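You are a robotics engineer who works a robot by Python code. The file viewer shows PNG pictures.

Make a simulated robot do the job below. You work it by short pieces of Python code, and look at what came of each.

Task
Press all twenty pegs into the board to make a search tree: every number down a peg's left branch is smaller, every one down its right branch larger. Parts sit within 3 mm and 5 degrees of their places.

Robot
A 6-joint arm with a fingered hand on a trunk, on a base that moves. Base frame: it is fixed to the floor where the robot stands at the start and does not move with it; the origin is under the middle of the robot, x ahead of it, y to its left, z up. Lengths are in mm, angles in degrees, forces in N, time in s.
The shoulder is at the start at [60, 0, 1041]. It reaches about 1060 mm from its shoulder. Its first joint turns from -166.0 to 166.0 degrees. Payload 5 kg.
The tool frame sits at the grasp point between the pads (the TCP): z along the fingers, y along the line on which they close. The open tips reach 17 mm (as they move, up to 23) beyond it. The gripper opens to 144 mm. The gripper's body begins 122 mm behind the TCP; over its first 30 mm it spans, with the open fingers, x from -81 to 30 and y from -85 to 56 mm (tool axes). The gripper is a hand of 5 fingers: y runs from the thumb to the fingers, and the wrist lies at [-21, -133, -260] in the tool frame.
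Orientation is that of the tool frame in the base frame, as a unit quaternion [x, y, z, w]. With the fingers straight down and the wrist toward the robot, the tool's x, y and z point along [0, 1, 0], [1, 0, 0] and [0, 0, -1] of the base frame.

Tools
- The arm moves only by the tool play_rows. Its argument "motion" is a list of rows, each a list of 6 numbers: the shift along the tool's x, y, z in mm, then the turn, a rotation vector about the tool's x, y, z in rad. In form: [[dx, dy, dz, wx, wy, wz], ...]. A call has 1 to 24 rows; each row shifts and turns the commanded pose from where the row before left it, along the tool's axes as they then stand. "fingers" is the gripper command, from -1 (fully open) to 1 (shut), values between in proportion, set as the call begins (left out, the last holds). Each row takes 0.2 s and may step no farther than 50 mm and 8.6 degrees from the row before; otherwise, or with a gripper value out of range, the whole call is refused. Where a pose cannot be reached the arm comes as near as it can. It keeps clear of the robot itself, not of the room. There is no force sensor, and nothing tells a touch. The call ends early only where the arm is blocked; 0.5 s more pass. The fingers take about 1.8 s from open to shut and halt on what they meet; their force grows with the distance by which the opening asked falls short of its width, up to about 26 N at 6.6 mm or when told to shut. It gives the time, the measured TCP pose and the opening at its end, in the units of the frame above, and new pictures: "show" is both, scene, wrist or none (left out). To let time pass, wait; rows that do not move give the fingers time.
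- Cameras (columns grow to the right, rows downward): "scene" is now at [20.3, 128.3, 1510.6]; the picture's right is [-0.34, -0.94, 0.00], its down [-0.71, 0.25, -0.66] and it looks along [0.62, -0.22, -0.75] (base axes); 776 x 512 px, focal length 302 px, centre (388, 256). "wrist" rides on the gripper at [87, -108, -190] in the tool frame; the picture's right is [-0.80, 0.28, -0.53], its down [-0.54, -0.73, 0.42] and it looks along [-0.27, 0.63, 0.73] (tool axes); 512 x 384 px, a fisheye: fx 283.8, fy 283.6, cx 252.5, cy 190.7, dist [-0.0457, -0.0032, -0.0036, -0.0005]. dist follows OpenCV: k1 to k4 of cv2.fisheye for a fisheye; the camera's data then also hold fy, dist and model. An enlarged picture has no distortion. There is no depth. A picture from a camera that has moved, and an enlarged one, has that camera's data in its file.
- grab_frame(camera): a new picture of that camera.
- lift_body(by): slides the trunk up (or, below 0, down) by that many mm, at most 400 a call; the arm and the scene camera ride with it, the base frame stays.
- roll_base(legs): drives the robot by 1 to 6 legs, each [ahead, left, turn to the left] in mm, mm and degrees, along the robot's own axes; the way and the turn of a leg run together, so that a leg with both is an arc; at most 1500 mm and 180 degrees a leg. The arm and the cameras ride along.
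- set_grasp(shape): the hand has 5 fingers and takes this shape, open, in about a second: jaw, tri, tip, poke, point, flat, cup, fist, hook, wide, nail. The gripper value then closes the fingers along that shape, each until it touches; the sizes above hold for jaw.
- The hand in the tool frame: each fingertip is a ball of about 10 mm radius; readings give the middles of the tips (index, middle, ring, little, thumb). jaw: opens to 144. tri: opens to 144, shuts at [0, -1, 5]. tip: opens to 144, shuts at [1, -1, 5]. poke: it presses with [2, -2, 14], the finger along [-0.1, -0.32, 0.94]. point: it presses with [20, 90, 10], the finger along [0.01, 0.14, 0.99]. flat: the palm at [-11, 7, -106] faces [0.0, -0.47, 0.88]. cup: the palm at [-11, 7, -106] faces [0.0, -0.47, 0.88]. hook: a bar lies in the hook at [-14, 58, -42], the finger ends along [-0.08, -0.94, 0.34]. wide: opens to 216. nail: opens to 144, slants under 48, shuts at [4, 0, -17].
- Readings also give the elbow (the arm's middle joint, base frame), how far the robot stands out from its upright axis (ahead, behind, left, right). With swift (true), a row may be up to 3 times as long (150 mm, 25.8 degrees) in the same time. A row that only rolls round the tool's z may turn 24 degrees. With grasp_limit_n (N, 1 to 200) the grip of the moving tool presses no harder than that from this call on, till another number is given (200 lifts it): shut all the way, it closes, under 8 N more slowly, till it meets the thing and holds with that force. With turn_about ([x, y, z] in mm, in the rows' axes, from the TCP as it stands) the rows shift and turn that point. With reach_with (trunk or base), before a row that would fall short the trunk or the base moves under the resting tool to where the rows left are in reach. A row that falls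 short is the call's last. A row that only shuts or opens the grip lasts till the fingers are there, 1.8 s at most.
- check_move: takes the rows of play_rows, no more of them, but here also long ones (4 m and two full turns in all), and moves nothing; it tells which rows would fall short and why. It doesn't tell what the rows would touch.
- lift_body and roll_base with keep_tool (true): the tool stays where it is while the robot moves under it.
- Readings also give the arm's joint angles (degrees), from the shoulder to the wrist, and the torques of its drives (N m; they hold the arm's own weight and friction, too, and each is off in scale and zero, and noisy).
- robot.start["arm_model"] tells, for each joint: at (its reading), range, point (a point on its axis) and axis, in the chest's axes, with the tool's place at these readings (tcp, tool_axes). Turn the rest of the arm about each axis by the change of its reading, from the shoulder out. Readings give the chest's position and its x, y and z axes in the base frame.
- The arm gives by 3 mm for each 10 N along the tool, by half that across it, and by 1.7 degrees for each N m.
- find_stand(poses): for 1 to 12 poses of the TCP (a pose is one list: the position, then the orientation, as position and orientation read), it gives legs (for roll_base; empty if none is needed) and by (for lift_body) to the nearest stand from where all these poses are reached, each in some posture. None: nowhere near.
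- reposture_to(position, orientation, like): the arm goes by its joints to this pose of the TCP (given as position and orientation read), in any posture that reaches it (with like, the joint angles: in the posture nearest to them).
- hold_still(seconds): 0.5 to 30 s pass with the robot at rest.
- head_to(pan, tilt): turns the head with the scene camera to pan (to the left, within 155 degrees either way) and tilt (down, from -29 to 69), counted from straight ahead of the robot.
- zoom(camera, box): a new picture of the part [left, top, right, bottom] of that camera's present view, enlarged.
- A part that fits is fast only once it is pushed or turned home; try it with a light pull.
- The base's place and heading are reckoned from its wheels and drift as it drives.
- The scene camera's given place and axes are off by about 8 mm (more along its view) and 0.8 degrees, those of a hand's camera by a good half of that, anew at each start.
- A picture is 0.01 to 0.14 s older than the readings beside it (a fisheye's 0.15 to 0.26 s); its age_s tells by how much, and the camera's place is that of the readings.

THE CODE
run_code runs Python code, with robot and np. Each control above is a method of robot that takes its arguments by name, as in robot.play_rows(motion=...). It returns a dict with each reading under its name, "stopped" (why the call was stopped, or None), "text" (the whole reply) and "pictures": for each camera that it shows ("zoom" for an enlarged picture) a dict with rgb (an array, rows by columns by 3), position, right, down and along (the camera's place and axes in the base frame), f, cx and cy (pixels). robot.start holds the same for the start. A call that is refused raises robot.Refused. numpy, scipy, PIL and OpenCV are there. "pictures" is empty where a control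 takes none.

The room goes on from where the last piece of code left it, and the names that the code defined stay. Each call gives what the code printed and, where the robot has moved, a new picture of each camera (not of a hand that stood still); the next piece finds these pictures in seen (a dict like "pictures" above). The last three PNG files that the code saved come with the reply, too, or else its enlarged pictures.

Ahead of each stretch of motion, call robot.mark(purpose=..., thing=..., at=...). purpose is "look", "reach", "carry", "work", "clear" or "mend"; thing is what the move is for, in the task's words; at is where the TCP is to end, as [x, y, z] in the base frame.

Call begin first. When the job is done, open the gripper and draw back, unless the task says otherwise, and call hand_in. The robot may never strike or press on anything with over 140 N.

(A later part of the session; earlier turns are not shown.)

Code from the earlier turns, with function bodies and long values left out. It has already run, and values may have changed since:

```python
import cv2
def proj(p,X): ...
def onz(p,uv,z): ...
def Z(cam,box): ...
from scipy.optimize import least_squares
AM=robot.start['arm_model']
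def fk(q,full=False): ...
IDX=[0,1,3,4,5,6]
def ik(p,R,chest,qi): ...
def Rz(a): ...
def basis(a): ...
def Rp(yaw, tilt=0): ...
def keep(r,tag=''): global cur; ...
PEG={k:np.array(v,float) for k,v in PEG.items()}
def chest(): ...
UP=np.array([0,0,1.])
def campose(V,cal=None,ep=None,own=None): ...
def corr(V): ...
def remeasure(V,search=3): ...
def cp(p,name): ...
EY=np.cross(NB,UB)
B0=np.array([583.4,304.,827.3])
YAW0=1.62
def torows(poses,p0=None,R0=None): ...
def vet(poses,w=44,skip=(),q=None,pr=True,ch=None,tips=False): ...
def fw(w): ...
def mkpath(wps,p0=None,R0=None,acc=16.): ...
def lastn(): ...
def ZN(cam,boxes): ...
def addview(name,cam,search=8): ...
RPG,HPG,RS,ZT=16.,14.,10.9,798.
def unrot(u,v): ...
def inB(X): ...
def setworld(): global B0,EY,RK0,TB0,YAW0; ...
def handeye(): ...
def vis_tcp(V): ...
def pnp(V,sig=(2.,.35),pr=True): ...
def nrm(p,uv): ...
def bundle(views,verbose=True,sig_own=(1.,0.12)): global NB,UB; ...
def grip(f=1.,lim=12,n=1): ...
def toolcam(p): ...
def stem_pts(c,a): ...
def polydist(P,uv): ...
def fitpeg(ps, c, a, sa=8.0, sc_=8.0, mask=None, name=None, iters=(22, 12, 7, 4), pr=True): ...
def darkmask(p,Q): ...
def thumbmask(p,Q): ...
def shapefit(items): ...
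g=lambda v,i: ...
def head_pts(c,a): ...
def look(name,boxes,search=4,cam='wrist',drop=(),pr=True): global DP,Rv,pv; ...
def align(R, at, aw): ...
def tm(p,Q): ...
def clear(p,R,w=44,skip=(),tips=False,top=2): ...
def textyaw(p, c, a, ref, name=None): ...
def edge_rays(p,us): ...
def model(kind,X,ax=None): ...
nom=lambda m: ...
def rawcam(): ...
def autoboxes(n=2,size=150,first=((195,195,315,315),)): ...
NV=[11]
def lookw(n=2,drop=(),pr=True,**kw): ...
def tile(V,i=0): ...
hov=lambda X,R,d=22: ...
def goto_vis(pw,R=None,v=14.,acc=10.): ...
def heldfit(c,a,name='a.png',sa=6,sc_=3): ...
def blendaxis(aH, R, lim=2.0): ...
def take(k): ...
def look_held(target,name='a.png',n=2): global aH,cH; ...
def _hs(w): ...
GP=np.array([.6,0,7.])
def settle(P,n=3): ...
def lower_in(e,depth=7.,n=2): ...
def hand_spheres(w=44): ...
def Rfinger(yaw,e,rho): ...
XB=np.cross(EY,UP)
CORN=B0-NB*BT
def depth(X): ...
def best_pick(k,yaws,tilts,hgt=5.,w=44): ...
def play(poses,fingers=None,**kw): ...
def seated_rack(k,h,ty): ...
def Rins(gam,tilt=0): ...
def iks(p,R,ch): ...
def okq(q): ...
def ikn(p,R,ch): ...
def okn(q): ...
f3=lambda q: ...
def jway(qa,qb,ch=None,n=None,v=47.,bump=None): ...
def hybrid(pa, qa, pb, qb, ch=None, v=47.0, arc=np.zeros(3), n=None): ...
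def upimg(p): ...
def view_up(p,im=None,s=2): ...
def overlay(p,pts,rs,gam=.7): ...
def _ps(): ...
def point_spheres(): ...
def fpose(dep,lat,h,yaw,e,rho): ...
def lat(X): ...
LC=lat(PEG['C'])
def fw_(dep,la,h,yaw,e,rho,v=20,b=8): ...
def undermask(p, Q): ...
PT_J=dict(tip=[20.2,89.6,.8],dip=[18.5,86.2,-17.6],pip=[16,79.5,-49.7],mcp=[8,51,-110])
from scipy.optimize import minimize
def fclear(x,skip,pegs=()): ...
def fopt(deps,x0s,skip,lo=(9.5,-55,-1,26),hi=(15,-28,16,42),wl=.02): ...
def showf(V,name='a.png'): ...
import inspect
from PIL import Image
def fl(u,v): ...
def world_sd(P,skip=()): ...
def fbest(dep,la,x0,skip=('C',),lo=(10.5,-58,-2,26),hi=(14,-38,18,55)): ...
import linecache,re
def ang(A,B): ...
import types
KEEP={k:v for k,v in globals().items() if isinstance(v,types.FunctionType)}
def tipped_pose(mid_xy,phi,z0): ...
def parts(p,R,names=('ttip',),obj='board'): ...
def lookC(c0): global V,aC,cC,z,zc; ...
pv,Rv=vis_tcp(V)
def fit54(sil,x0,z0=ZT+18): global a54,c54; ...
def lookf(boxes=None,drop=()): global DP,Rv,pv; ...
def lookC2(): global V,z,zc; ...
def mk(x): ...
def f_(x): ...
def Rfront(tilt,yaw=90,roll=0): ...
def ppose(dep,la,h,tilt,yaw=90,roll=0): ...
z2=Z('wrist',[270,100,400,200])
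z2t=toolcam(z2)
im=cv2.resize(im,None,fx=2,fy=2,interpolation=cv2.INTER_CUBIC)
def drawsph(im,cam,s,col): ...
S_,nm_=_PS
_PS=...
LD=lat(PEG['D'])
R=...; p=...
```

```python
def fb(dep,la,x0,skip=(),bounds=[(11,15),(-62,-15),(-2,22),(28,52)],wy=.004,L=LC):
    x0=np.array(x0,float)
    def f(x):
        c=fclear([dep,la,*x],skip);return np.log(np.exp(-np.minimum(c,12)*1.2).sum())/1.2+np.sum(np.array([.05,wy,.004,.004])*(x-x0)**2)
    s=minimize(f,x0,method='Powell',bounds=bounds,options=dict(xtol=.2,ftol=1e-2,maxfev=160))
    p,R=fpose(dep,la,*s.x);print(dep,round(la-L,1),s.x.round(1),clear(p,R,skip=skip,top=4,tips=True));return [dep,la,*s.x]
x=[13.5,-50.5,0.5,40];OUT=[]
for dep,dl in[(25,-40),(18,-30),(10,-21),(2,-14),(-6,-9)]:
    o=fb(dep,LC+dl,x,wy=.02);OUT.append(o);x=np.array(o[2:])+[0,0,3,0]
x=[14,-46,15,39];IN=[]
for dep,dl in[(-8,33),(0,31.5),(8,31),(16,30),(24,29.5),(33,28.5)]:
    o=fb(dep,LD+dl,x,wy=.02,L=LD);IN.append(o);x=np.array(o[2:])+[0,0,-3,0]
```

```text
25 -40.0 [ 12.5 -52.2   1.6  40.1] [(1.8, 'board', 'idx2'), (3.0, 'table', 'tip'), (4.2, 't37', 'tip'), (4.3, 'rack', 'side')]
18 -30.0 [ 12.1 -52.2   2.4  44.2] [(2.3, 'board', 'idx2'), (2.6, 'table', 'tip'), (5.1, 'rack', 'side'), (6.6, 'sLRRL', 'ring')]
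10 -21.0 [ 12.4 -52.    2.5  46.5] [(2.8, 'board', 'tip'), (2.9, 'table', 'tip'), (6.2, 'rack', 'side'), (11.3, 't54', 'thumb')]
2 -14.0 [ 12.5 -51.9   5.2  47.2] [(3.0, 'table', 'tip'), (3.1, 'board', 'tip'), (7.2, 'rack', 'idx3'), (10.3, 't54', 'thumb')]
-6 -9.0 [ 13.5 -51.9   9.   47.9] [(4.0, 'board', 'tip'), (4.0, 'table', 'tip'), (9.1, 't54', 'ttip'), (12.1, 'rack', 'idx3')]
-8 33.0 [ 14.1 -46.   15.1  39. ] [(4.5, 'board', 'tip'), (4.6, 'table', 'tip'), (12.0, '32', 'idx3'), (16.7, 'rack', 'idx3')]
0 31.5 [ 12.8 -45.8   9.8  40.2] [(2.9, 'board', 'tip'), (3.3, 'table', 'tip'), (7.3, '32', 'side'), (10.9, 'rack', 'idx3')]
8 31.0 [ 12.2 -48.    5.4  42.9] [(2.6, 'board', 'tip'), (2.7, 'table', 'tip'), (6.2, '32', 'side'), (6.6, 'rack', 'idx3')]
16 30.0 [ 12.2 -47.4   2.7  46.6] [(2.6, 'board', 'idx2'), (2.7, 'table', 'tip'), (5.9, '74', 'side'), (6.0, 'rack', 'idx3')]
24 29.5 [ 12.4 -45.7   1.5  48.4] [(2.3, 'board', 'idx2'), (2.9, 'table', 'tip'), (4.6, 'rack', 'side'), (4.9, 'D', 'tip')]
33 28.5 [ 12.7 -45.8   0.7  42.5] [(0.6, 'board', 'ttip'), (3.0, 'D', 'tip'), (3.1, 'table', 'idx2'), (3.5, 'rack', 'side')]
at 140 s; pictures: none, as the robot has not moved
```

```python
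DP=np.array([1.3,-2,-.2])
W=[fw_(25,LC-40,13,-52,1.4,41,8,5),fw_(18,LC-30,12.4,-52,2.3,44,12,6),fw_(10,LC-21,12.4,-52,3,46.5,14,6),fw_(0,LC-12,12.8,-52,6,47.5,16,6),fw_(-12,LC-5,15,-51,11,48,20,10),
   fw_(-34,LC-5,42,-48,20,46,30,25),fw_(-36,LD+70,44,-46,20,42,47,30),fw_(-22,LD+42,21,-46,17,40,30,0)]
P=settle(mkpath(W))
Q,E,Wc=vet([(p+DP,R) for p,R in P],tips=True)
for i,(p,R) in enumerate(P):print(i,clear(p+DP,R,top=3,tips=True),Q[i+1][IDX].round())
```

```text
18 rows; ik err 46.5 max dq [ 6.  5.  3. 18.  8. 19.] min|J6| 5 end [  15.   14.  111.   29.   -8. -144.] 
   clear [(1.2, 'board', 'idx2', 0), (2.9, 'table', 'tip', 2), (3.5, 't37', 'tip', 0), (4.5, 'rack', 'side', 1)]
0 [(1.2, 'board', 'idx2'), (3.5, 't37', 'tip'), (4.1, 'table', 'idx2')] [ -15.   25.  110.   77.  -54. -155.]
1 [(1.7, 'board', 'idx2'), (3.3, 'table', 'tip'), (4.5, 'rack', 'side')] [ -16.   24.  109.   81.  -54. -159.]
2 [(2.1, 'board', 'idx2'), (2.9, 'table', 'tip'), (4.9, 'rack', 'side')] [ -17.   24.  108.   84.  -54. -163.]
3 [(2.6, 'board', 'tip'), (2.9, 'table', 'tip'), (7.2, 'rack', 'side')] [ -18.   23.  108.   88.  -53. -168.]
4 [(2.9, 'board', 'tip'), (3.2, 'table', 'tip'), (8.0, 'rack', 'idx3')] [ -19.   22.  108.   91.  -52. -172.]
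5 [(3.9, 'board', 'tip'), (4.4, 'table', 'tip'), (8.4, 't54', 'ttip')] [ -18.   20.  110.   91.  -49. -172.]
6 [(4.7, 'board', 'tip'), (7.6, 't54', 'ttip'), (9.5, 'table', 'tip')] [ -18.   17.  112.   89.  -45. -172.]
7 [(8.1, 'board', 'tip'), (12.3, 't54', 'ttip'), (24.1, 'table', 'tip')] [ -15.   13.  116.   86.  -38. -172.]
8 [(14.6, 't54', 'idx2'), (16.8, 'board', 'tip'), (32.3, 't37', 'tip')] [ -10.    9.  118.   80.  -30. -172.]
9 [(17.3, 'board', 'tip'), (25.0, 't54', 'idx3'), (26.1, 't37', 'tip')] [  -4.    8.  118.   73.  -23. -172.]
10 [(17.9, 'board', 'tip'), (27.0, '72', 'idx3'), (33.6, 'table', 'tip')] [   3.    8.  117.   66.  -16. -172.]
11 [(18.5, 'board', 'tip'), (26.5, '74', 'idx2'), (34.1, 'table', 'tip')] [   9.    8.  115.   60.   -9. -172.]
12 [(16.9, 'board', 'tip'), (29.5, '32', 'ttip'), (30.1, '74', 'idx3')] [  13.    9.  113.   56.   -5. -172.]
13 [(7.6, 'board', 'tip'), (18.7, 'table', 'tip'), (19.4, '32', 'idx3')] [  14.   12.  111.   46.   -6. -162.]
14 [(7.2, 'board', 'tip'), (11.5, 'table', 'tip'), (13.4, '32', 'idx3')] [  15.   14.  111.   29.   -8. -144.]
15 [(7.2, 'board', 'tip'), (11.5, 'table', 'tip'), (13.4, '32', 'idx3')] [  15.   14.  111.   29.   -8. -144.]
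16 [(7.2, 'board', 'tip'), (11.5, 'table', 'tip'), (13.4, '32', 'idx3')] [  15.   14.  111.   29.   -8. -144.]
17 [(7.2, 'board', 'tip'), (11.5, 'table', 'tip'), (13.4, '32', 'idx3')] [  15.   14.  111.   29.   -8. -144.]
at 140 s; pictures: none, as the robot has not moved
```

```python
print(robot.start['arm_model'] if False else '', chest())
q0=np.array(cur['joint angles'],float)
for dz in(0,-100,100):
    print('dz',dz);q=np.array([15,14,0,111,29,-10,-144.])
    for x in [[-22,LD+42,21,-46,17,40],[-22,LD+45,21,-54,15,40]]+IN+[[20,LD+23,12.3,-50,2,44],[0,LD+15,12.5,-50,9,40]]:
        p,R=fpose(*x);qq=ikn(p,R,chest()+[0,0,dz]);print(np.round(np.array(x)-[0,LD,0,0,0,0],0),None if qq is None else qq[IDX].round())
print('out')
for x in [[18,LC-30,12.2,-50,2.4,43],[10,LC-21,12.4,-48,4,43],[0,LC-10,12.6,-46,8,43],[-12,LC-3,15,-45,14,42],[-34,LC-3,42,-44,20,38]]:
    p,R=fpose(*x);qq=ikn(p,R,chest());print(np.round(np.array(x)-[0,LC,0,0,0,0],0),None if qq is None else qq[IDX].round(),clear(p,R,top=4,tips=True))
```

```text
[-202.5    1.1  892.5]
dz 0
[-22.  42.  21. -46.  17.  40.] [  29.   53.  120.  142. -135.   51.]
[-22.  45.  21. -54.  15.  40.] None
[ -8.  33.  14. -46.  15.  39.] [  29.   56.  119.  133. -139.   61.]
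[  0.  32.  13. -46.  10.  40.] [  28.   57.  121.  135. -148.   61.]
[  8.  31.  12. -48.   5.  43.] [  25.   59.  121.  148. -156.   51.]
[ 16.  30.  12. -47.   3.  47.] [  24.   61.  120.  150. -158.   46.]
[ 24.  30.  12. -46.   1.  48.] [  25.   62.  119.  147. -158.   47.]
[ 33.  28.  13. -46.   1.  42.] [  26.   63.  119.  141. -162.   59.]
[ 20.  23.  12. -50.   2.  44.] [  24.   62.  119.  154. -162.   48.]
[  0.  15.  12. -50.   9.  40.] [  28.   58.  120.  148. -151.   53.]
dz -100
[-22.  42.  21. -46.  17.  40.] [  29.   47.  113.   85. -117.   98.]
[-22.  45.  21. -54.  15.  40.] [  24.   47.  114.   35. -107.  148.]
[ -8.  33.  14. -46.  15.  39.] [  29.   49.  113.   61. -121.  124.]
[  0.  32.  13. -46.  10.  40.] [  28.   49.  116.  163. -135.   26.]
[  8.  31.  12. -48.   5.  43.] None
[ 16.  30.  12. -47.   3.  47.] None
[ 24.  30.  12. -46.   1.  48.] [  25.   53.  115.  162. -146.   24.]
[ 33.  28.  13. -46.   1.  42.] [  26.   54.  116.  149. -149.   43.]
[ 20.  23.  12. -50.   2.  44.] None
[  0.  15.  12. -50.   9.  40.] None
dz 100
[-22.  42.  21. -46.  17.  40.] [  29.   63.  123.  128. -149.   72.]
[-22.  45.  21. -54.  15.  40.] [  24.   64.  123.  158. -157.   53.]
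[ -8.  33.  14. -46.  15.  39.] [  29.   66.  122.  128. -153.   74.]
[  0.  32.  13. -46.  10.  40.] [  28.   68.  123.  133. -162.   72.]
[  8.  31.  12. -48.   5.  43.] None
[ 16.  30.  12. -47.   3.  47.] None
[ 24.  30.  12. -46.   1.  48.] None
[ 33.  28.  13. -46.   1.  42.] None
[ 20.  23.  12. -50.   2.  44.] None
[  0.  15.  12. -50.   9.  40.] [  28.   69.  122.  142. -164.   67.]
out
[ 18. -30.  12. -50.   2.  43.] None [(2.4, 'board', 'idx2'), (2.7, 'table', 'tip'), (4.2, 'rack', 'side'), (8.3, 't37', 'tip')]
[ 10. -21.  12. -48.   4.  43.] None [(2.5, 'board', 'tip'), (2.9, 'table', 'tip'), (4.7, 'rack', 'idx3'), (11.4, 't54', 'thumb')]
[  0. -10.  13. -46.   8.  43.] None [(3.1, 'table', 'tip'), (3.3, 'board', 'tip'), (8.3, 'rack', 'idx3'), (9.5, 't54', 'thumb')]
[-12.  -3.  15. -45.  14.  42.] None [(4.7, 't54', 'ttip'), (5.5, 'table', 'tip'), (6.1, 'board', 'tip'), (14.1, 'rack', 'idx3')]
[-34.  -3.  42. -44.  20.  38.] [   3.   47.  123.   19. -100.  171.] [(12.8, 't54', 'ttip'), (16.5, 'board', 'tip'), (32.5, 'table', 'tip'), (33.0, 'rack', 'idx2')]
at 140 s; pictures: none, as the robot has not moved
```

```python
for dz,dy in((0,0),(-100,0),(100,0),(0,-130)):
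    print('dz',dz,'dy',dy);q=np.array([5,20,0,111,50,-25,-150.])
    for x in [[-22,LD+42,21,-46,17,40],[-22,LD+45,21,-54,15,40]]+IN+[[20,LD+23,12.3,-50,2,44],[0,LD+15,12.5,-50,9,40]]:
        p,R=fpose(*x);qq,e=ik(p,R,chest()+[0,dy,dz],q);print(np.round(np.array(x)-[0,LD,0,0,0,0],0),qq[IDX].round(),round(e,1))
print('out');q=np.array(cur['joint angles'],float)
for x in [[18,LC-30,12.2,-50,2.4,43],[10,LC-21,12.4,-48,4,43],[0,LC-10,12.6,-46,8,43],[-12,LC-3,15,-45,14,42],[-34,LC-3,42,-44,20,38]]:
    p,R=fpose(*x);q,e=ik(p,R,chest(),q);print(np.round(np.array(x)-[0,LC,0,0,0,0],0),q[IDX].round(),round(e,1))
```

```text
dz 0 dy 0
[-22.  42.  21. -46.  17.  40.] [  29.   53.  120.  -43. -118. -133.] 0.0
[-22.  45.  21. -54.  15.  40.] [  24.   54.  120.  -10. -106. -166.] 0.0
[ -8.  33.  14. -46.  15.  39.] [  29.   56.  119.  -53. -114. -125.] 0.0
[  0.  32.  13. -46.  10.  40.] [  28.   57.  121.  -56. -105. -130.] 0.0
[  8.  31.  12. -48.   5.  43.] [  25.   59.  121.  -47.  -97. -143.] 0.0
[ 16.  30.  12. -47.   3.  47.] [  24.   61.  120.  -46.  -95. -150.] 0.0
[ 24.  30.  12. -46.   1.  48.] [  25.   62.  119.  -49.  -95. -150.] 0.0
[ 33.  28.  13. -46.   1.  42.] [  26.   63.  119.  -58.  -90. -139.] 0.0
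[ 20.  23.  12. -50.   2.  44.] [  24.   62.  119.  -44.  -91. -150.] 0.0
[  0.  15.  12. -50.   9.  40.] [  27.   58.  120.  -45. -102. -140.] 0.0
dz -100 dy 0
[-22.  42.  21. -46.  17.  40.] [  30.   46.  117.   -2. -125. -172.] 22.2
[-22.  45.  21. -54.  15.  40.] [  25.   47.  119.   -4. -111. -172.] 30.6
[ -8.  33.  14. -46.  15.  39.] [  30.   49.  115.   -2. -124. -172.] 11.1
[  0.  32.  13. -46.  10.  40.] [  28.   49.  116.  -21. -118. -158.] 0.0
[  8.  31.  12. -48.   5.  43.] [  25.   51.  116.  -21. -109. -164.] 0.0
[ 16.  30.  12. -47.   3.  47.] [  24.   52.  116.  -23. -106. -168.] 0.0
[ 24.  30.  12. -46.   1.  48.] [  25.   53.  115.  -27. -107. -166.] 0.0
[ 33.  28.  13. -46.   1.  42.] [  26.   54.  116.  -43. -104. -148.] 0.0
[ 20.  23.  12. -50.   2.  44.] [  24.   54.  115.  -24. -103. -166.] 0.0
[  0.  15.  12. -50.   9.  40.] [  27.   51.  115.  -10. -113. -170.] 0.0
dz 100 dy 0
[-22.  42.  21. -46.  17.  40.] [  29.   63.  123.  -63. -104. -120.] 0.0
[-22.  45.  21. -54.  15.  40.] [  24.   64.  123.  -37.  -96. -142.] 0.0
[ -8.  33.  14. -46.  15.  39.] [  29.   66.  122.  -66.  -99. -120.] 0.0
[  0.  32.  13. -46.  10.  40.] [  28.   68.  123.  -66.  -91. -126.] 0.0
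[  8.  31.  12. -48.   5.  43.] [  25.   70.  122.  -59.  -84. -138.] 0.0
[ 16.  30.  12. -47.   3.  47.] [  24.   72.  121.  -57.  -82. -144.] 0.0
[ 24.  30.  12. -46.   1.  48.] [  25.   73.  120.  -60.  -82. -145.] 0.0
[ 33.  28.  13. -46.   1.  42.] [  26.   75.  119.  -66.  -77. -137.] 0.0
[ 20.  23.  12. -50.   2.  44.] [  24.   73.  120.  -55.  -79. -144.] 0.0
[  0.  15.  12. -50.   9.  40.] [  28.   69.  122.  -58.  -89. -132.] 0.0
dz 0 dy -130
[-22.  42.  21. -46.  17.  40.] [  13.   51.  123.   -2. -106. -172.] 1.0
[-22.  45.  21. -54.  15.  40.] [   9.   53.  123.   -3.  -92. -172.] 10.9
[ -8.  33.  14. -46.  15.  39.] [  14.   53.  123.  -13. -103. -162.] 0.0
[  0.  32.  13. -46.  10.  40.] [  13.   55.  124.  -25.  -96. -157.] 0.0
[  8.  31.  12. -48.   5.  43.] [  10.   58.  123.  -24.  -88. -163.] 0.0
[ 16.  30.  12. -47.   3.  47.] [   9.   60.  121.  -25.  -86. -168.] 0.0
[ 24.  30.  12. -46.   1.  48.] [  10.   61.  120.  -27.  -86. -168.] 0.0
[ 33.  28.  13. -46.   1.  42.] [  11.   62.  121.  -36.  -83. -157.] 0.0
[ 20.  23.  12. -50.   2.  44.] [   9.   61.  120.  -25.  -82. -166.] 0.0
[  0.  15.  12. -50.   9.  40.] [  12.   57.  123.  -20.  -92. -161.] 0.0
out
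[ 18. -30.  12. -50.   2.  43.] [  -2.   62.  120.  -17.  -75. -172.] 3.3
[ 10. -21.  12. -48.   4.  43.] [  -2.   60.  121.  -15.  -78. -172.] 0.8
[  0. -10.  13. -46.   8.  43.] [  -1.   57.  123.  -11.  -84. -172.] 3.3
[-12.  -3.  15. -45.  14.  42.] [   1.   53.  124.   -5.  -92. -172.] 10.8
[-34.  -3.  42. -44.  20.  38.] [   3.   47.  127.    3. -100. -172.] 19.3
at 140 s; pictures: none, as the robot has not moved
```

```python
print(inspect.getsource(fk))
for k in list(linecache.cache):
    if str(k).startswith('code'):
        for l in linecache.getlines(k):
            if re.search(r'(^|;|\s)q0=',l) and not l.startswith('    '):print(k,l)
# names that helpers read from the globals
used=set()
def names(co):
    s=set(co.co_names)
    for c in co.co_consts:
        if isinstance(c,types.CodeType):s|=names(c)
    return s
for k,v in list(globals().items()):
    if isinstance(v,types.FunctionType) and v.__code__.co_filename.startswith('code'):
        for n in names(v.__code__):
            if n in globals() and not isinstance(globals()[n],(types.FunctionType,types.ModuleType,type)):used.add((n,k))
import collections
dct=collections.defaultdict(list)
for n,k in used:dct[n].append(k)
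print({n:v[:4] for n,v in sorted(dct.items())})
```

```text
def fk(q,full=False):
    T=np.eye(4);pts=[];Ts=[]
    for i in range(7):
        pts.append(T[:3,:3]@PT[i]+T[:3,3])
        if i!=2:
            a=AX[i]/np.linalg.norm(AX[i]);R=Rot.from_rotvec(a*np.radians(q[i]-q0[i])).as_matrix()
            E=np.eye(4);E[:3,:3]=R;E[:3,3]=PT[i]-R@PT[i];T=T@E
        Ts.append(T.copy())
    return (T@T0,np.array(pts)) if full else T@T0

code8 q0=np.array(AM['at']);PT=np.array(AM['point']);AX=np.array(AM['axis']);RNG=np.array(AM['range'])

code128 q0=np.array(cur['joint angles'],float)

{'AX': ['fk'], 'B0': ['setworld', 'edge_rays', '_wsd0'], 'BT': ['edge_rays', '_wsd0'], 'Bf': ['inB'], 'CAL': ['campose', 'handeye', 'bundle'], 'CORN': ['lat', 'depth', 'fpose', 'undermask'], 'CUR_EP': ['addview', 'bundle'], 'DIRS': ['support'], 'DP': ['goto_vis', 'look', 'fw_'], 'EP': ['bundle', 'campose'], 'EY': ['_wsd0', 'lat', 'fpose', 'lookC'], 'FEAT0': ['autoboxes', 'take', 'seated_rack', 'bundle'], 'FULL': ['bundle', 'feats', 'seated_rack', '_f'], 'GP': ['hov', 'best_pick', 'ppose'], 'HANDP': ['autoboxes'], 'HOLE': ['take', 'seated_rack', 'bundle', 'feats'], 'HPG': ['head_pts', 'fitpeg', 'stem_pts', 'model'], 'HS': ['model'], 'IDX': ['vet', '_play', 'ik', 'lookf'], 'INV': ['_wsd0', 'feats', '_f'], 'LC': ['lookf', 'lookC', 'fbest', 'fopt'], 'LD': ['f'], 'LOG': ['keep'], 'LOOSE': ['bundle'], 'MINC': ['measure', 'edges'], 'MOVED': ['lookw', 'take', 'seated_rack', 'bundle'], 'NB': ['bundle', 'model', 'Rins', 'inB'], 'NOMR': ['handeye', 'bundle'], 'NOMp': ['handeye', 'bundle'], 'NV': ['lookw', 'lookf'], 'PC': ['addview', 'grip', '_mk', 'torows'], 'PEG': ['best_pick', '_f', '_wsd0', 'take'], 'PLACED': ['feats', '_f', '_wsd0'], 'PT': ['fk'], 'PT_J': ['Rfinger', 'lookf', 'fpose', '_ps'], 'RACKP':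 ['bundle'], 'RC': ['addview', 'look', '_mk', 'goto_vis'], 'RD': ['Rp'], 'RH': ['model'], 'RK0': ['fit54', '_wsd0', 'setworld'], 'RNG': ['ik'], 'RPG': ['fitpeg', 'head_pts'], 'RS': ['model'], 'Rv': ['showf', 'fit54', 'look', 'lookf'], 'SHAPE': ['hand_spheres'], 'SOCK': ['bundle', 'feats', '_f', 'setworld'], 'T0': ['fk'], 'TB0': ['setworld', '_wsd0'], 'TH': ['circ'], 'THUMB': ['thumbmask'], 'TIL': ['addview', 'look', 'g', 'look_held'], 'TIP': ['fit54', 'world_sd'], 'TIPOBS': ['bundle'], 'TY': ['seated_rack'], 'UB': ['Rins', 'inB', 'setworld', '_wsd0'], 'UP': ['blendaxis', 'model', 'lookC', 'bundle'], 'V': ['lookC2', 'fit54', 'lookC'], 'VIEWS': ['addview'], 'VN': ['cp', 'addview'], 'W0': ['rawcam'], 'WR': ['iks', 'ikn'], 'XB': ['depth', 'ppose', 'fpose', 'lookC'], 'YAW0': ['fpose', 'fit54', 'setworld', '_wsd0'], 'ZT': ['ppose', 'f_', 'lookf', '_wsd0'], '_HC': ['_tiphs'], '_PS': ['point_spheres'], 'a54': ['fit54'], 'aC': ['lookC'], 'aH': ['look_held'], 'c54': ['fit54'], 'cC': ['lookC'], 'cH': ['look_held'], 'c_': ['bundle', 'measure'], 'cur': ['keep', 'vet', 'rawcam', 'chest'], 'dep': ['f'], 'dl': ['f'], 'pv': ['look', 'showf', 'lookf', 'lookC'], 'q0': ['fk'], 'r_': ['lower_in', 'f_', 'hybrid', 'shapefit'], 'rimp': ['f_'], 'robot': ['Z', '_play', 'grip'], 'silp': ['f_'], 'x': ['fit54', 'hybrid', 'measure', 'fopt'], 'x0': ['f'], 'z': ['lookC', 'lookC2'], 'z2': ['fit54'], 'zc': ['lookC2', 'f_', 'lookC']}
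at 140 s; pictures: none, as the robot has not moved
```

```python
q0=np.array(AM['at'])
import copy
GUARD={n:copy.deepcopy(globals()[n]) for n in ['AX','PT','T0','q0','RNG','IDX','B0','CORN','EY','XB','UB','NB','RD','WR','UP','TH','RH','RS','HS','HPG','RPG','ZT','YAW0','RK0','TB0','BT','GP']}
def guard():
    for n,v in GUARD.items():
        if not np.array_equal(np.asarray(globals()[n]),np.asarray(v)):print('RESTORED',n);globals()[n]=copy.deepcopy(v)
    for n in KEEP:
        if not callable(globals()[n]):print('RESTORED',n);globals()[n]=KEEP[n]
print(fk(np.array(cur['joint angles']))[:3,3]+chest(),cur['position'])
for dz,dy in((0,0),(-100,0),(100,0),(0,-130)):
    print('dz',dz,'dy',dy);q=np.array([5,20,0,111,50,-25,-150.])
    for x in [[-22,LD+42,21,-46,17,40],[-22,LD+45,21,-54,15,40]]+IN+[[20,LD+23,12.3,-50,2,44],[0,LD+15,12.5,-50,9,40]]:
        p,R=fpose(*x);qq,e=ik(p,R,chest()+[0,dy,dz],q);print(np.round(np.array(x)-[0,LD,0,0,0,0],0),qq[IDX].round(),round(e,1))
print('out');q=np.array(cur['joint angles'],float)
for x in [[18,LC-30,12.2,-50,2.4,43],[10,LC-21,12.4,-48,4,43],[0,LC-10,12.6,-46,8,43],[-12,LC-3,15,-45,14,42],[-34,LC-3,42,-44,20,38]]:
    p,R=fpose(*x);q,e=ik(p,R,chest(),q);print(np.round(np.array(x)-[0,LC,0,0,0,0],0),q[IDX].round(),round(e,1))
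```

```text
[574.7 -44.6 885.8] [573.8, -47.6, 886.0]
dz 0 dy 0
[-22.  42.  21. -46.  17.  40.] [  15.   14.  111.   29.   -8. -144.] 0.0
[-22.  45.  21. -54.  15.  40.] [   9.   14.  112.   68.  -20. -170.] 0.0
[ -8.  33.  14. -46.  15.  39.] [  15.   16.  111.   21.  -13. -134.] 0.0
[  0.  32.  13. -46.  10.  40.] [  14.   18.  112.   23.  -22. -133.] 0.0
[  8.  31.  12. -48.   5.  43.] [  11.   20.  112.   35.  -29. -143.] 0.0
[ 16.  30.  12. -47.   3.  47.] [  10.   21.  111.   37.  -32. -148.] 0.0
[ 24.  30.  12. -46.   1.  48.] [  10.   22.  110.   34.  -32. -148.] 0.0
[ 33.  28.  13. -46.   1.  42.] [  11.   24.  111.   28.  -36. -135.] 0.0
[ 20.  23.  12. -50.   2.  44.] [  10.   23.  111.   41.  -35. -146.] 0.0
[  0.  15.  12. -50.   9.  40.] [  13.   19.  112.   35.  -25. -142.] 0.0
dz -100 dy 0
[-22.  42.  21. -46.  17.  40.] [ 15.   7. 104. -28.   9. -96.] 0.0
[-22.  45.  21. -54.  15.  40.] [  11.    7.  111.   65.  -16. -172.] 35.1
[ -8.  33.  14. -46.  15.  39.] [  16.    9.  106.   53.   -2. -172.] 12.4
[  0.  32.  13. -46.  10.  40.] [  14.   10.  107.   51.   -8. -169.] 0.0
[  8.  31.  12. -48.   5.  43.] [  11.   12.  108.   55.  -17. -170.] 0.0
[ 16.  30.  12. -47.   3.  47.] [  10.   13.  107.   54.  -20. -172.] 0.6
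[ 24.  30.  12. -46.   1.  48.] [  10.   14.  106.   50.  -19. -171.] 0.0
[ 33.  28.  13. -46.   1.  42.] [  11.   15.  107.   36.  -22. -151.] 0.0
[ 20.  23.  12. -50.   2.  44.] [  10.   14.  106.   56.  -24. -169.] 0.0
[  0.  15.  12. -50.   9.  40.] [  13.   11.  107.   59.  -14. -172.] 3.2
dz 100 dy 0
[-22.  42.  21. -46.  17.  40.] [  15.   23.  115.   15.  -23. -123.] 0.0
[-22.  45.  21. -54.  15.  40.] [   9.   24.  114.   46.  -30. -141.] 0.0
[ -8.  33.  14. -46.  15.  39.] [  15.   26.  113.   15.  -27. -120.] 0.0
[  0.  32.  13. -46.  10.  40.] [  14.   28.  114.   20.  -36. -122.] 0.0
[  8.  31.  12. -48.   5.  43.] [  11.   31.  113.   30.  -42. -130.] 0.0
[ 16.  30.  12. -47.   3.  47.] [  10.   32.  112.   33.  -44. -135.] 0.0
[ 24.  30.  12. -46.   1.  48.] [  10.   33.  111.   31.  -44. -136.] 0.0
[ 33.  28.  13. -46.   1.  42.] [  11.   35.  111.   27.  -49. -126.] 0.0
[ 20.  23.  12. -50.   2.  44.] [  10.   34.  111.   37.  -47. -133.] 0.0
[  0.  15.  12. -50.   9.  40.] [  13.   30.  113.   29.  -38. -127.] 0.0
dz 0 dy -130
[-22.  42.  21. -46.  17.  40.] [  -1.   11.  115.   72.  -21. -172.] 4.6
[-22.  45.  21. -54.  15.  40.] [  -6.   14.  113.   86.  -35. -172.] 5.9
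[ -8.  33.  14. -46.  15.  39.] [  -0.   14.  114.   66.  -23. -165.] 0.0
[  0.  32.  13. -46.  10.  40.] [  -2.   16.  115.   58.  -30. -156.] 0.0
[  8.  31.  12. -48.   5.  43.] [  -4.   19.  114.   63.  -38. -158.] 0.0
[ 16.  30.  12. -47.   3.  47.] [  -5.   20.  112.   64.  -41. -161.] 0.0
[ 24.  30.  12. -46.   1.  48.] [  -5.   21.  112.   61.  -40. -162.] 0.0
[ 33.  28.  13. -46.   1.  42.] [  -4.   23.  112.   54.  -43. -149.] 0.0
[ 20.  23.  12. -50.   2.  44.] [  -5.   22.  112.   65.  -44. -157.] 0.0
[  0.  15.  12. -50.   9.  40.] [  -2.   17.  114.   65.  -35. -158.] 0.0
out
[ 18. -30.  12. -50.   2.  43.] [ -16.   23.  110.   79.  -52. -161.] 0.0
[ 10. -21.  12. -48.   4.  43.] [ -16.   21.  112.   78.  -49. -161.] 0.0
[  0. -10.  13. -46.   8.  43.] [ -15.   17.  113.   80.  -42. -166.] 0.0
[-12.  -3.  15. -45.  14.  42.] [ -14.   14.  114.   83.  -35. -172.] 6.0
[-34.  -3.  42. -44.  20.  38.] [ -11.    8.  118.   83.  -27. -172.] 20.4
at 140 s; pictures: none, as the robot has not moved
```

```python
DP=np.array([1.3,-2,-.2])
W=[fw_(25,LC-40,12.8,-52,1.4,41,8,5),fw_(18,LC-29,12.3,-51,2.3,43.5,12,6),fw_(10,LC-18,12.4,-49,3.5,44,14,6),fw_(0,LC-6,12.8,-47,7,43,16,6),fw_(-13,LC+5,15,-45,10,42,20,10),
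   fw_(-34,LC+8,52,-42,12,39,30,25),fw_(-36,LD+66,52,-45,11,40,47,30),fw_(-22,LD+42,24,-46,11.5,40,30,0)]
P=settle(mkpath(W))
Q,E,Wc=vet([(p+DP,R) for p,R in P],tips=True)
for i,(p,R) in enumerate(P):print(i,clear(p+DP,R,top=3,tips=True),Q[i+1][IDX].round())
```

```text
18 rows; ik err 0.0 max dq [ 6.  5.  3. 13.  5.  9.] min|J6| 17 end [  14.   13.  115.   25.  -19. -136.] 
   clear [(1.3, 'board', 'idx2', 0), (2.8, 'table', 'tip', 2), (3.4, 't37', 'tip', 0), (3.4, 't54', 'ttip', 5)]
0 [(1.3, 'board', 'idx2'), (3.4, 't37', 'tip'), (4.0, 'table', 'idx2')] [ -15.   25.  110.   77.  -54. -155.]
1 [(1.8, 'board', 'idx2'), (3.1, 'table', 'tip'), (4.0, 'rack', 'side')] [ -16.   24.  109.   80.  -54. -158.]
2 [(2.2, 'board', 'idx2'), (2.8, 'table', 'tip'), (4.5, 'rack', 'side')] [ -17.   23.  110.   82.  -53. -162.]
3 [(2.6, 'board', 'tip'), (2.9, 'table', 'tip'), (4.9, 'rack', 'idx3')] [ -17.   21.  111.   81.  -50. -163.]
4 [(2.8, 'board', 'tip'), (3.1, 'table', 'tip'), (6.3, 'rack', 'idx3')] [ -17.   19.  112.   81.  -47. -165.]
5 [(3.4, 't54', 'ttip'), (3.9, 'board', 'tip'), (4.4, 'table', 'tip')] [ -17.   17.  114.   81.  -43. -167.]
6 [(1.9, 'board', 'tip'), (6.1, 't54', 'ttip'), (17.3, 'rack', 'idx3')] [ -16.   12.  116.   81.  -38. -169.]
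7 [(15.3, 't54', 'ttip'), (19.6, 'board', 'tip'), (34.0, 'rack', 'idx2')] [ -14.    7.  119.   80.  -33. -171.]
8 [(11.5, 't54', 'idx3'), (21.8, 'board', 'tip'), (31.5, 'sLRRR', 'tip')] [  -9.    6.  120.   74.  -29. -169.]
9 [(22.2, 'board', 'tip'), (29.6, '72', 'idx2'), (30.2, 't54', 'idx3')] [  -3.    6.  121.   65.  -25. -165.]
10 [(22.5, 'board', 'tip'), (26.9, '72', 'idx3'), (32.6, '74', 'ttip')] [   2.    6.  120.   55.  -22. -160.]
11 [(22.9, 'board', 'tip'), (24.8, '74', 'idx3'), (31.3, 'sRLRR', 'tip')] [   8.    7.  119.   42.  -19. -151.]
12 [(18.9, 'board', 'tip'), (26.9, '74', 'idx3'), (28.2, '32', 'ttip')] [  12.    9.  118.   31.  -17. -143.]
13 [(6.6, 'board', 'tip'), (15.3, '32', 'idx3'), (19.8, '74', 'idx3')] [  13.   12.  116.   26.  -18. -138.]
14 [(5.3, 'board', 'tip'), (9.9, '32', 'idx3'), (14.5, 'table', 'tip')] [  14.   13.  115.   25.  -19. -136.]
15 [(5.3, 'board', 'tip'), (9.9, '32', 'idx3'), (14.5, 'table', 'tip')] [  14.   13.  115.   25.  -19. -136.]
16 [(5.3, 'board', 'tip'), (9.9, '32', 'idx3'), (14.5, 'table', 'tip')] [  14.   13.  115.   25.  -19. -136.]
17 [(5.3, 'board', 'tip'), (9.9, '32', 'idx3'), (14.5, 'table', 'tip')] [  14.   13.  115.   25.  -19. -136.]
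at 140 s; pictures: none, as the robot has not moved
```

```python
W=[fw_(25,LC-40,12.8,-52,1.4,41,8,5),fw_(18,LC-28,12.3,-51,2.3,43.5,12,6),fw_(10,LC-15,12.4,-49,3.5,44,14,6),fw_(0,LC-2,12.8,-47,7,43,16,6),fw_(-19,LC+12,17,-45,10,42,20,8),
   fw_(-36,LC+14,54,-41,11.5,38.5,30,22),fw_(-36,LD+66,54,-45,11,40,47,30),fw_(-25,LD+43,23,-46,11.5,40,30,0)]
P=settle(mkpath(W))
Q,E,Wc=vet([(p+DP,R) for p,R in P],tips=True)
for i,(p,R) in enumerate(P[:10]):print(i,clear(p+DP,R,top=4,tips=True),Q[i+1][IDX].round())
if E<1 and Wc[0][0]>1:
    robot.mark(purpose='reach',thing='second peg under the board',at=P[-1][0].round(1).tolist())
    r=play(P)
```

```text
18 rows; ik err 0.0 max dq [ 6.  5.  3. 12.  6.  8.] min|J6| 17 end [  14.   13.  116.   25.  -19. -136.] 
   clear [(1.3, 'board', 'idx2', 0), (2.4, 't54', 'ttip', 5), (2.8, 'table', 'tip', 2), (3.4, 't37', 'tip', 0)]
0 [(1.3, 'board', 'idx2'), (3.4, 't37', 'tip'), (4.0, 'table', 'idx2'), (4.2, 'sLRRL', 'ring')] [ -15.   25.  110.   77.  -54. -155.]
1 [(1.9, 'board', 'idx2'), (3.1, 'table', 'tip'), (4.0, 'rack', 'side'), (5.3, 'sLRRL', 'ring')] [ -16.   24.  109.   80.  -54. -159.]
2 [(2.3, 'board', 'idx2'), (2.8, 'table', 'tip'), (4.6, 'rack', 'side'), (9.0, 'sLRRL', 'ring')] [ -17.   23.  110.   82.  -53. -162.]
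3 [(2.6, 'board', 'tip'), (2.9, 'table', 'tip'), (4.8, 'rack', 'idx3'), (9.1, 't54', 'thumb')] [ -17.   21.  111.   82.  -50. -164.]
4 [(2.8, 'board', 'tip'), (3.2, 'table', 'tip'), (6.5, 'rack', 'idx3'), (6.8, 't54', 'thumb')] [ -17.   19.  112.   82.  -47. -165.]
5 [(2.4, 't54', 'ttip'), (5.1, 'board', 'tip'), (5.6, 'table', 'tip'), (7.7, 'rack', 'idx3')] [ -17.   16.  114.   82.  -43. -167.]
6 [(5.9, 'board', 'tip'), (9.0, 't54', 'ttip'), (17.7, 'rack', 'idx3'), (20.9, 'table', 'tip')] [ -17.   11.  117.   81.  -38. -168.]
7 [(17.0, 't54', 'ttip'), (23.4, 'board', 'tip'), (33.4, 'sLRRL', 'tip'), (35.7, 'rack', 'idx2')] [ -14.    6.  120.   77.  -33. -169.]
8 [(12.1, 't54', 'idx3'), (24.2, 'board', 'tip'), (31.5, 'sLRRR', 'tip'), (36.6, 'rack', 'idx2')] [  -9.    5.  121.   71.  -29. -167.]
9 [(24.2, 'board', 'tip'), (30.7, '72', 'idx2'), (30.9, 't54', 'idx3'), (34.2, 'sRLLR', 'tip')] [  -3.    5.  121.   63.  -25. -164.]
t 143.4 pos [ 540.6 -250.4  896.4] err [ 2.6 -3.1 -0.1] ang 0.35 open 136.3 q [  14.   13.  116.   23.  -19. -134.] chest z 892.5
at 143 s; pictures: scene, wrist
```

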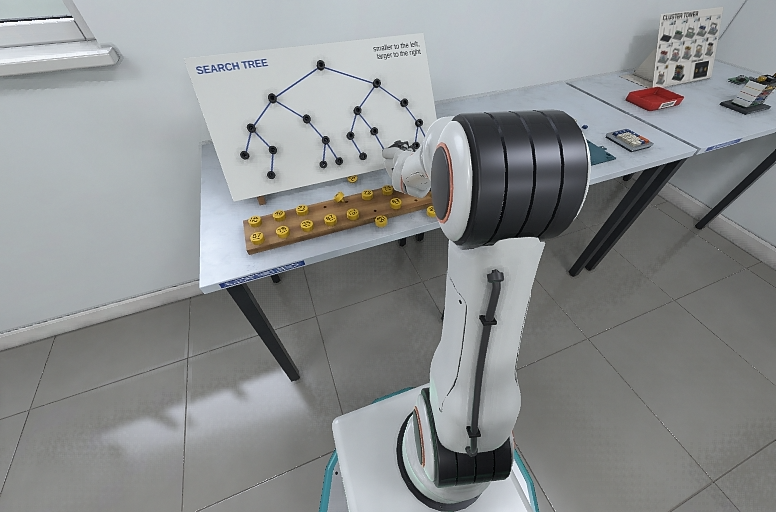

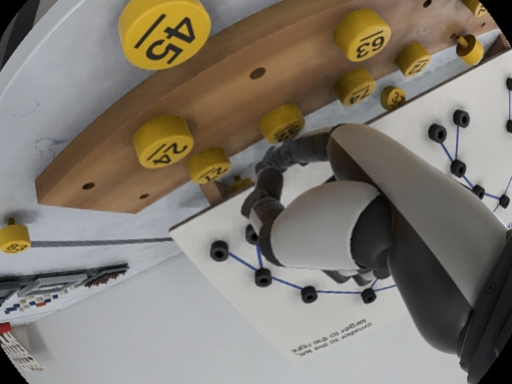

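```python
def lookf(boxes=None,drop=()):
    NV[0]+=1
    V=look('W%d'%NV[0],boxes or [[205,225,330,325],[125,100,320,200],[325,0,450,115]],drop=['pC','pD','hb4','sLLRL',*drop])
    X2=pv+Rv@PT_J['tip']
    print('tip: depth %.1f lat-LD %.1f h %.1f'%(depth(X2),lat(X2)-LD,X2[2]-ZT),'read',cur['fingertips'][0],cur['fingertips'][4],'torq',np.array(cur['joint torques'])[IDX].round(1))
    return V
V=lookf()
z=Z('wrist',[185,150,285,225]);zc=cp(z,V['name'])
Image.fromarray(np.clip(z['rgb'][::-1,::-1]*1.4,0,255).astype(np.uint8)).resize((1024,1024),Image.BICUBIC).save('b.png')
cD,aD=fitpeg([zc],PEG['D'],UP,mask=undermask,name='a.png',sa=2,sc_=3);print(depth(cD),lat(cD)-LD)
zs=Z('scene',[315,160,385,220]);Image.fromarray(zs['rgb']).resize((1024,1024),Image.BICUBIC).save('c.png')
```

```text
pnp 13 rms 0.18 [0.67, -1.2, 0.59, 0.07, -0.11, 0.07] sd [0.08, 0.16, 0.16, 0.02, 0.03, 0.03]
vis [ 541.2 -251.   897.3] DP [ 3.2 -3.7  0.8] dR [0.05, -0.09, 0.42] ['sRR', 'sRRR', 'sRRRR', 'hf8', 'hb10', 'p24', 'p32', 'p27', 'sLRRL', 'hb5', 'hf6', 'p63', 'p74', 'p72']
tip: depth -23.3 lat-LD 41.6 h 24.1 read [18.4, 88.5, -0.3] [25.1, 43.9, -38.2] torq [  0.  -25.5 -15.5   0.   -2.5   0. ]
peg face [ 639.7 -252.1  826.1] mid [ 639.7 -252.2  819.1] axis [-0.001, 0.005, 1.0] n 14 rms 0.16 sd [2.88, 0.37, 0.85, 1.17, 1.51]
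31.728396863665587 2.2820082117177662
at 143 s; pictures: b.png, a.png, c.png
```

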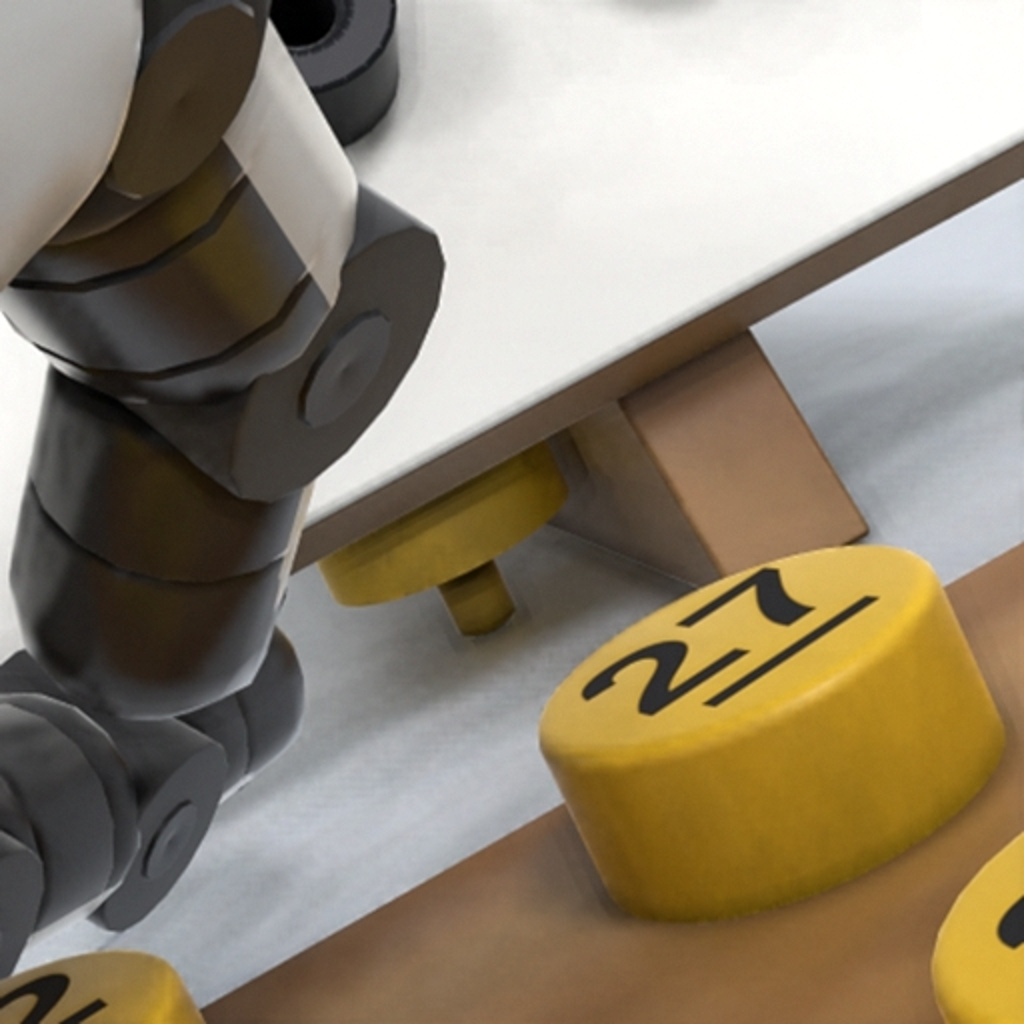

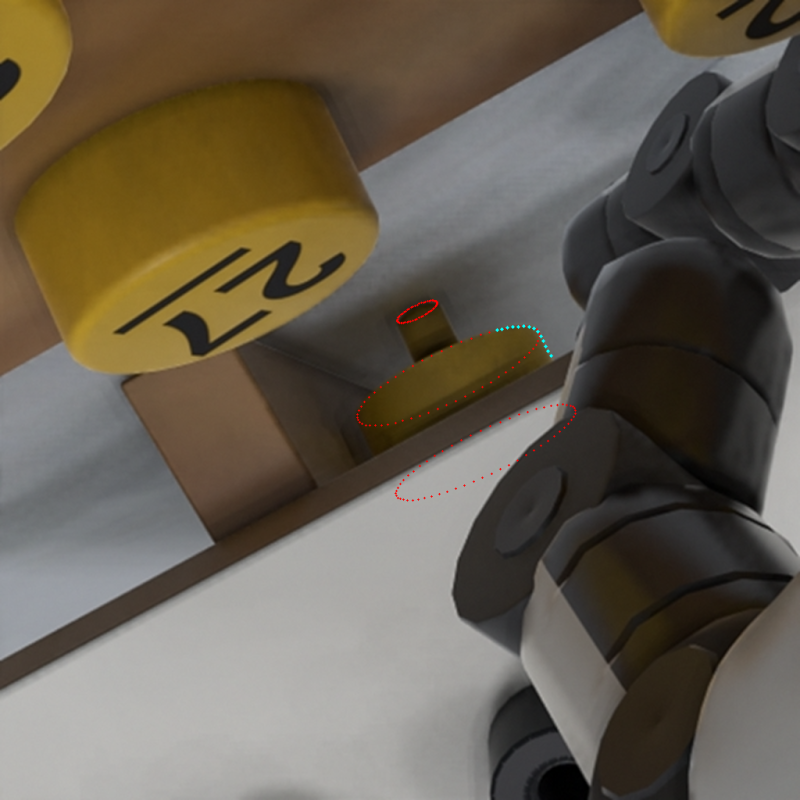

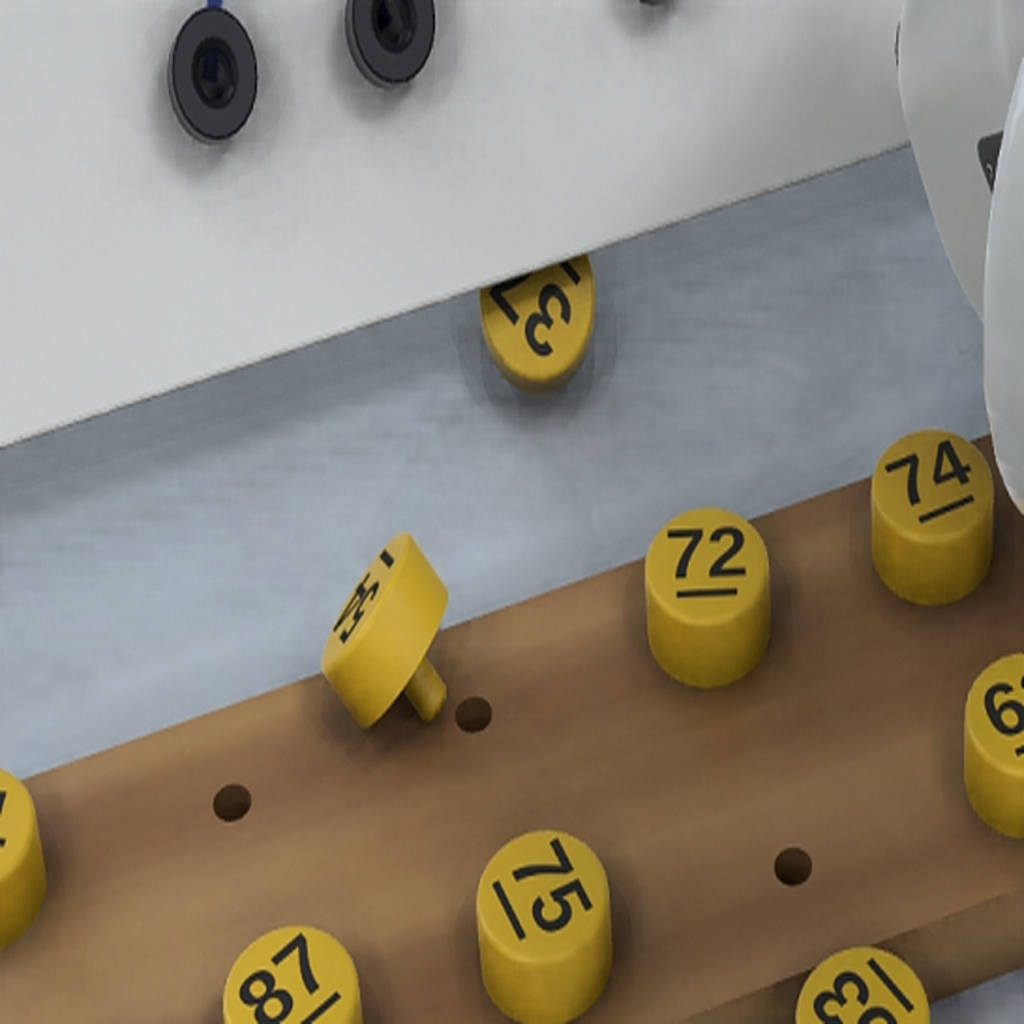

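```python
def dl_(X):return np.array([depth(X),lat(X)-LD,X[2]-ZT]).round(1)
print('foot of stem',dl_(onz(zc,fl(488,618),ZT)))
for q in[(560,530),(640,558),(708,582),(868,533)]:print('wall base',dl_(onz(zc,fl(*q),ZT)))
for q in[(620,402),(750,330)]:print('wall top',dl_(onz(zc,fl(*q),CORN[2])))
silp=np.array([fl(*q) for q in [(321,567),(333,594),(350,605),(390,601),(430,588),(510,552),(550,520),(567,493),(558,462)]]);stp=np.array([fl(*q) for q in[(445,598),(458,628),(480,635),(505,625),(515,608),(500,570)]])
def f_(x):
    c=np.r_[x,ZT+26.05];return np.r_[polydist(silp,proj(zc,head_pts(c,UP))),polydist(stp,proj(zc,stem_pts(c,UP)))]
s_=least_squares(f_,PEG['D'][:2]);print(dl_(np.r_[s_.x,ZT]),s_.fun.round(1))
```

```text
foot of stem [33.5  1.5  0. ]
wall base [ 52.8 -16.4   0. ]
wall base [ 24.6 -17.2   0. ]
wall base [  3.5 -17.7   0. ]
wall base [ -9.  -33.5   0. ]
wall top [ -2.9 -15.3  25.6]
wall top [ -2.3 -32.8  25.6]
[30.1  2.2  0. ] [-0.4  0.2  0.   0.4  0.3  1.8  0.6 -0.9  0.4 -1.  -0.3 -0.9 -0.3 -1.4 -0.5]
at 143 s; pictures: none, as the robot has not moved
```

```python
PEG['D']=CORN+XB*31+EY*(LD+2);PEG['D'][2]=ZT+26.05
W=[fw_(-12,LD+36,14.5,-46,12,40,12,5),fw_(0,LD+33,12.8,-46,9.5,40.5,10,4),fw_(9,LD+32.5,12.4,-47.5,5.3,43,8,0)]
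P=settle(mkpath(W))
Q,E,Wc=vet([(p+DP,R) for p,R in P],tips=True)
robot.mark(purpose='reach',thing='second peg under the board',at=P[-1][0].round(1).tolist())
r=play(P)
def lookD():
    global V,z,zc
    V=lookf()
    z=Z('wrist',[185,140,285,215]);zc=cp(z,V['name'])
    Image.fromarray(np.clip(z['rgb'][::-1,::-1]*1.4,0,255).astype(np.uint8)).resize((1024,1024),Image.BICUBIC).save('b.png')
    print(clear(pv,Rv,top=7,tips=True),parts(pv,Rv))
lookD()
```

```text
10 rows; ik err 0.0 max dq [1. 2. 2. 3. 2. 2.] min|J6| 18 end [  11.   20.  112.   34.  -29. -142.] 
   clear [(2.3, 'board', 'tip', 5), (2.9, 'table', 'tip', 5), (6.4, '32', 'side', 4), (6.6, 'rack', 'idx3', 6)]
t 145.8 pos [ 568.4 -248.   884.9] err [ 1.6 -2.3 -1.7] ang 0.34 open 0.0 q [  11.   20.  113.   34.  -29. -142.] chest z 892.6
pnp 6 rms 0.22 [0.66, -1.21, 0.17, 0.03, 0.03, 0.09] sd [0.23, 0.29, 0.25, 0.08, 0.05, 0.07]
vis [ 569.  -249.1  885.1] DP [ 2.1 -3.4 -1.5] dR [0.3, 0.15, 0.15] ['sRR', 'sRRR', 'sRRRR', 'hf8', 'hb10', 'p63']
tip: depth 7.7 lat-LD 33.4 h 10.1 read [19.7, 88.2, 0.4] [25.1, 43.9, -38.2] torq [ -0.3 -26.3 -14.   -0.4  -2.4   0.1]
[(0.6, 'table', 'tip'), (4.6, 'rack', 'idx3'), (4.7, 'board', 'tip'), (5.8, '32', 'side'), (6.4, '74', 'side'), (13.7, 'D', 'tip'), (21.7, 'sRLRR', 'ring')] {'ttip': 24.2}
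at 146 s; pictures: scene, wrist, b.png
```

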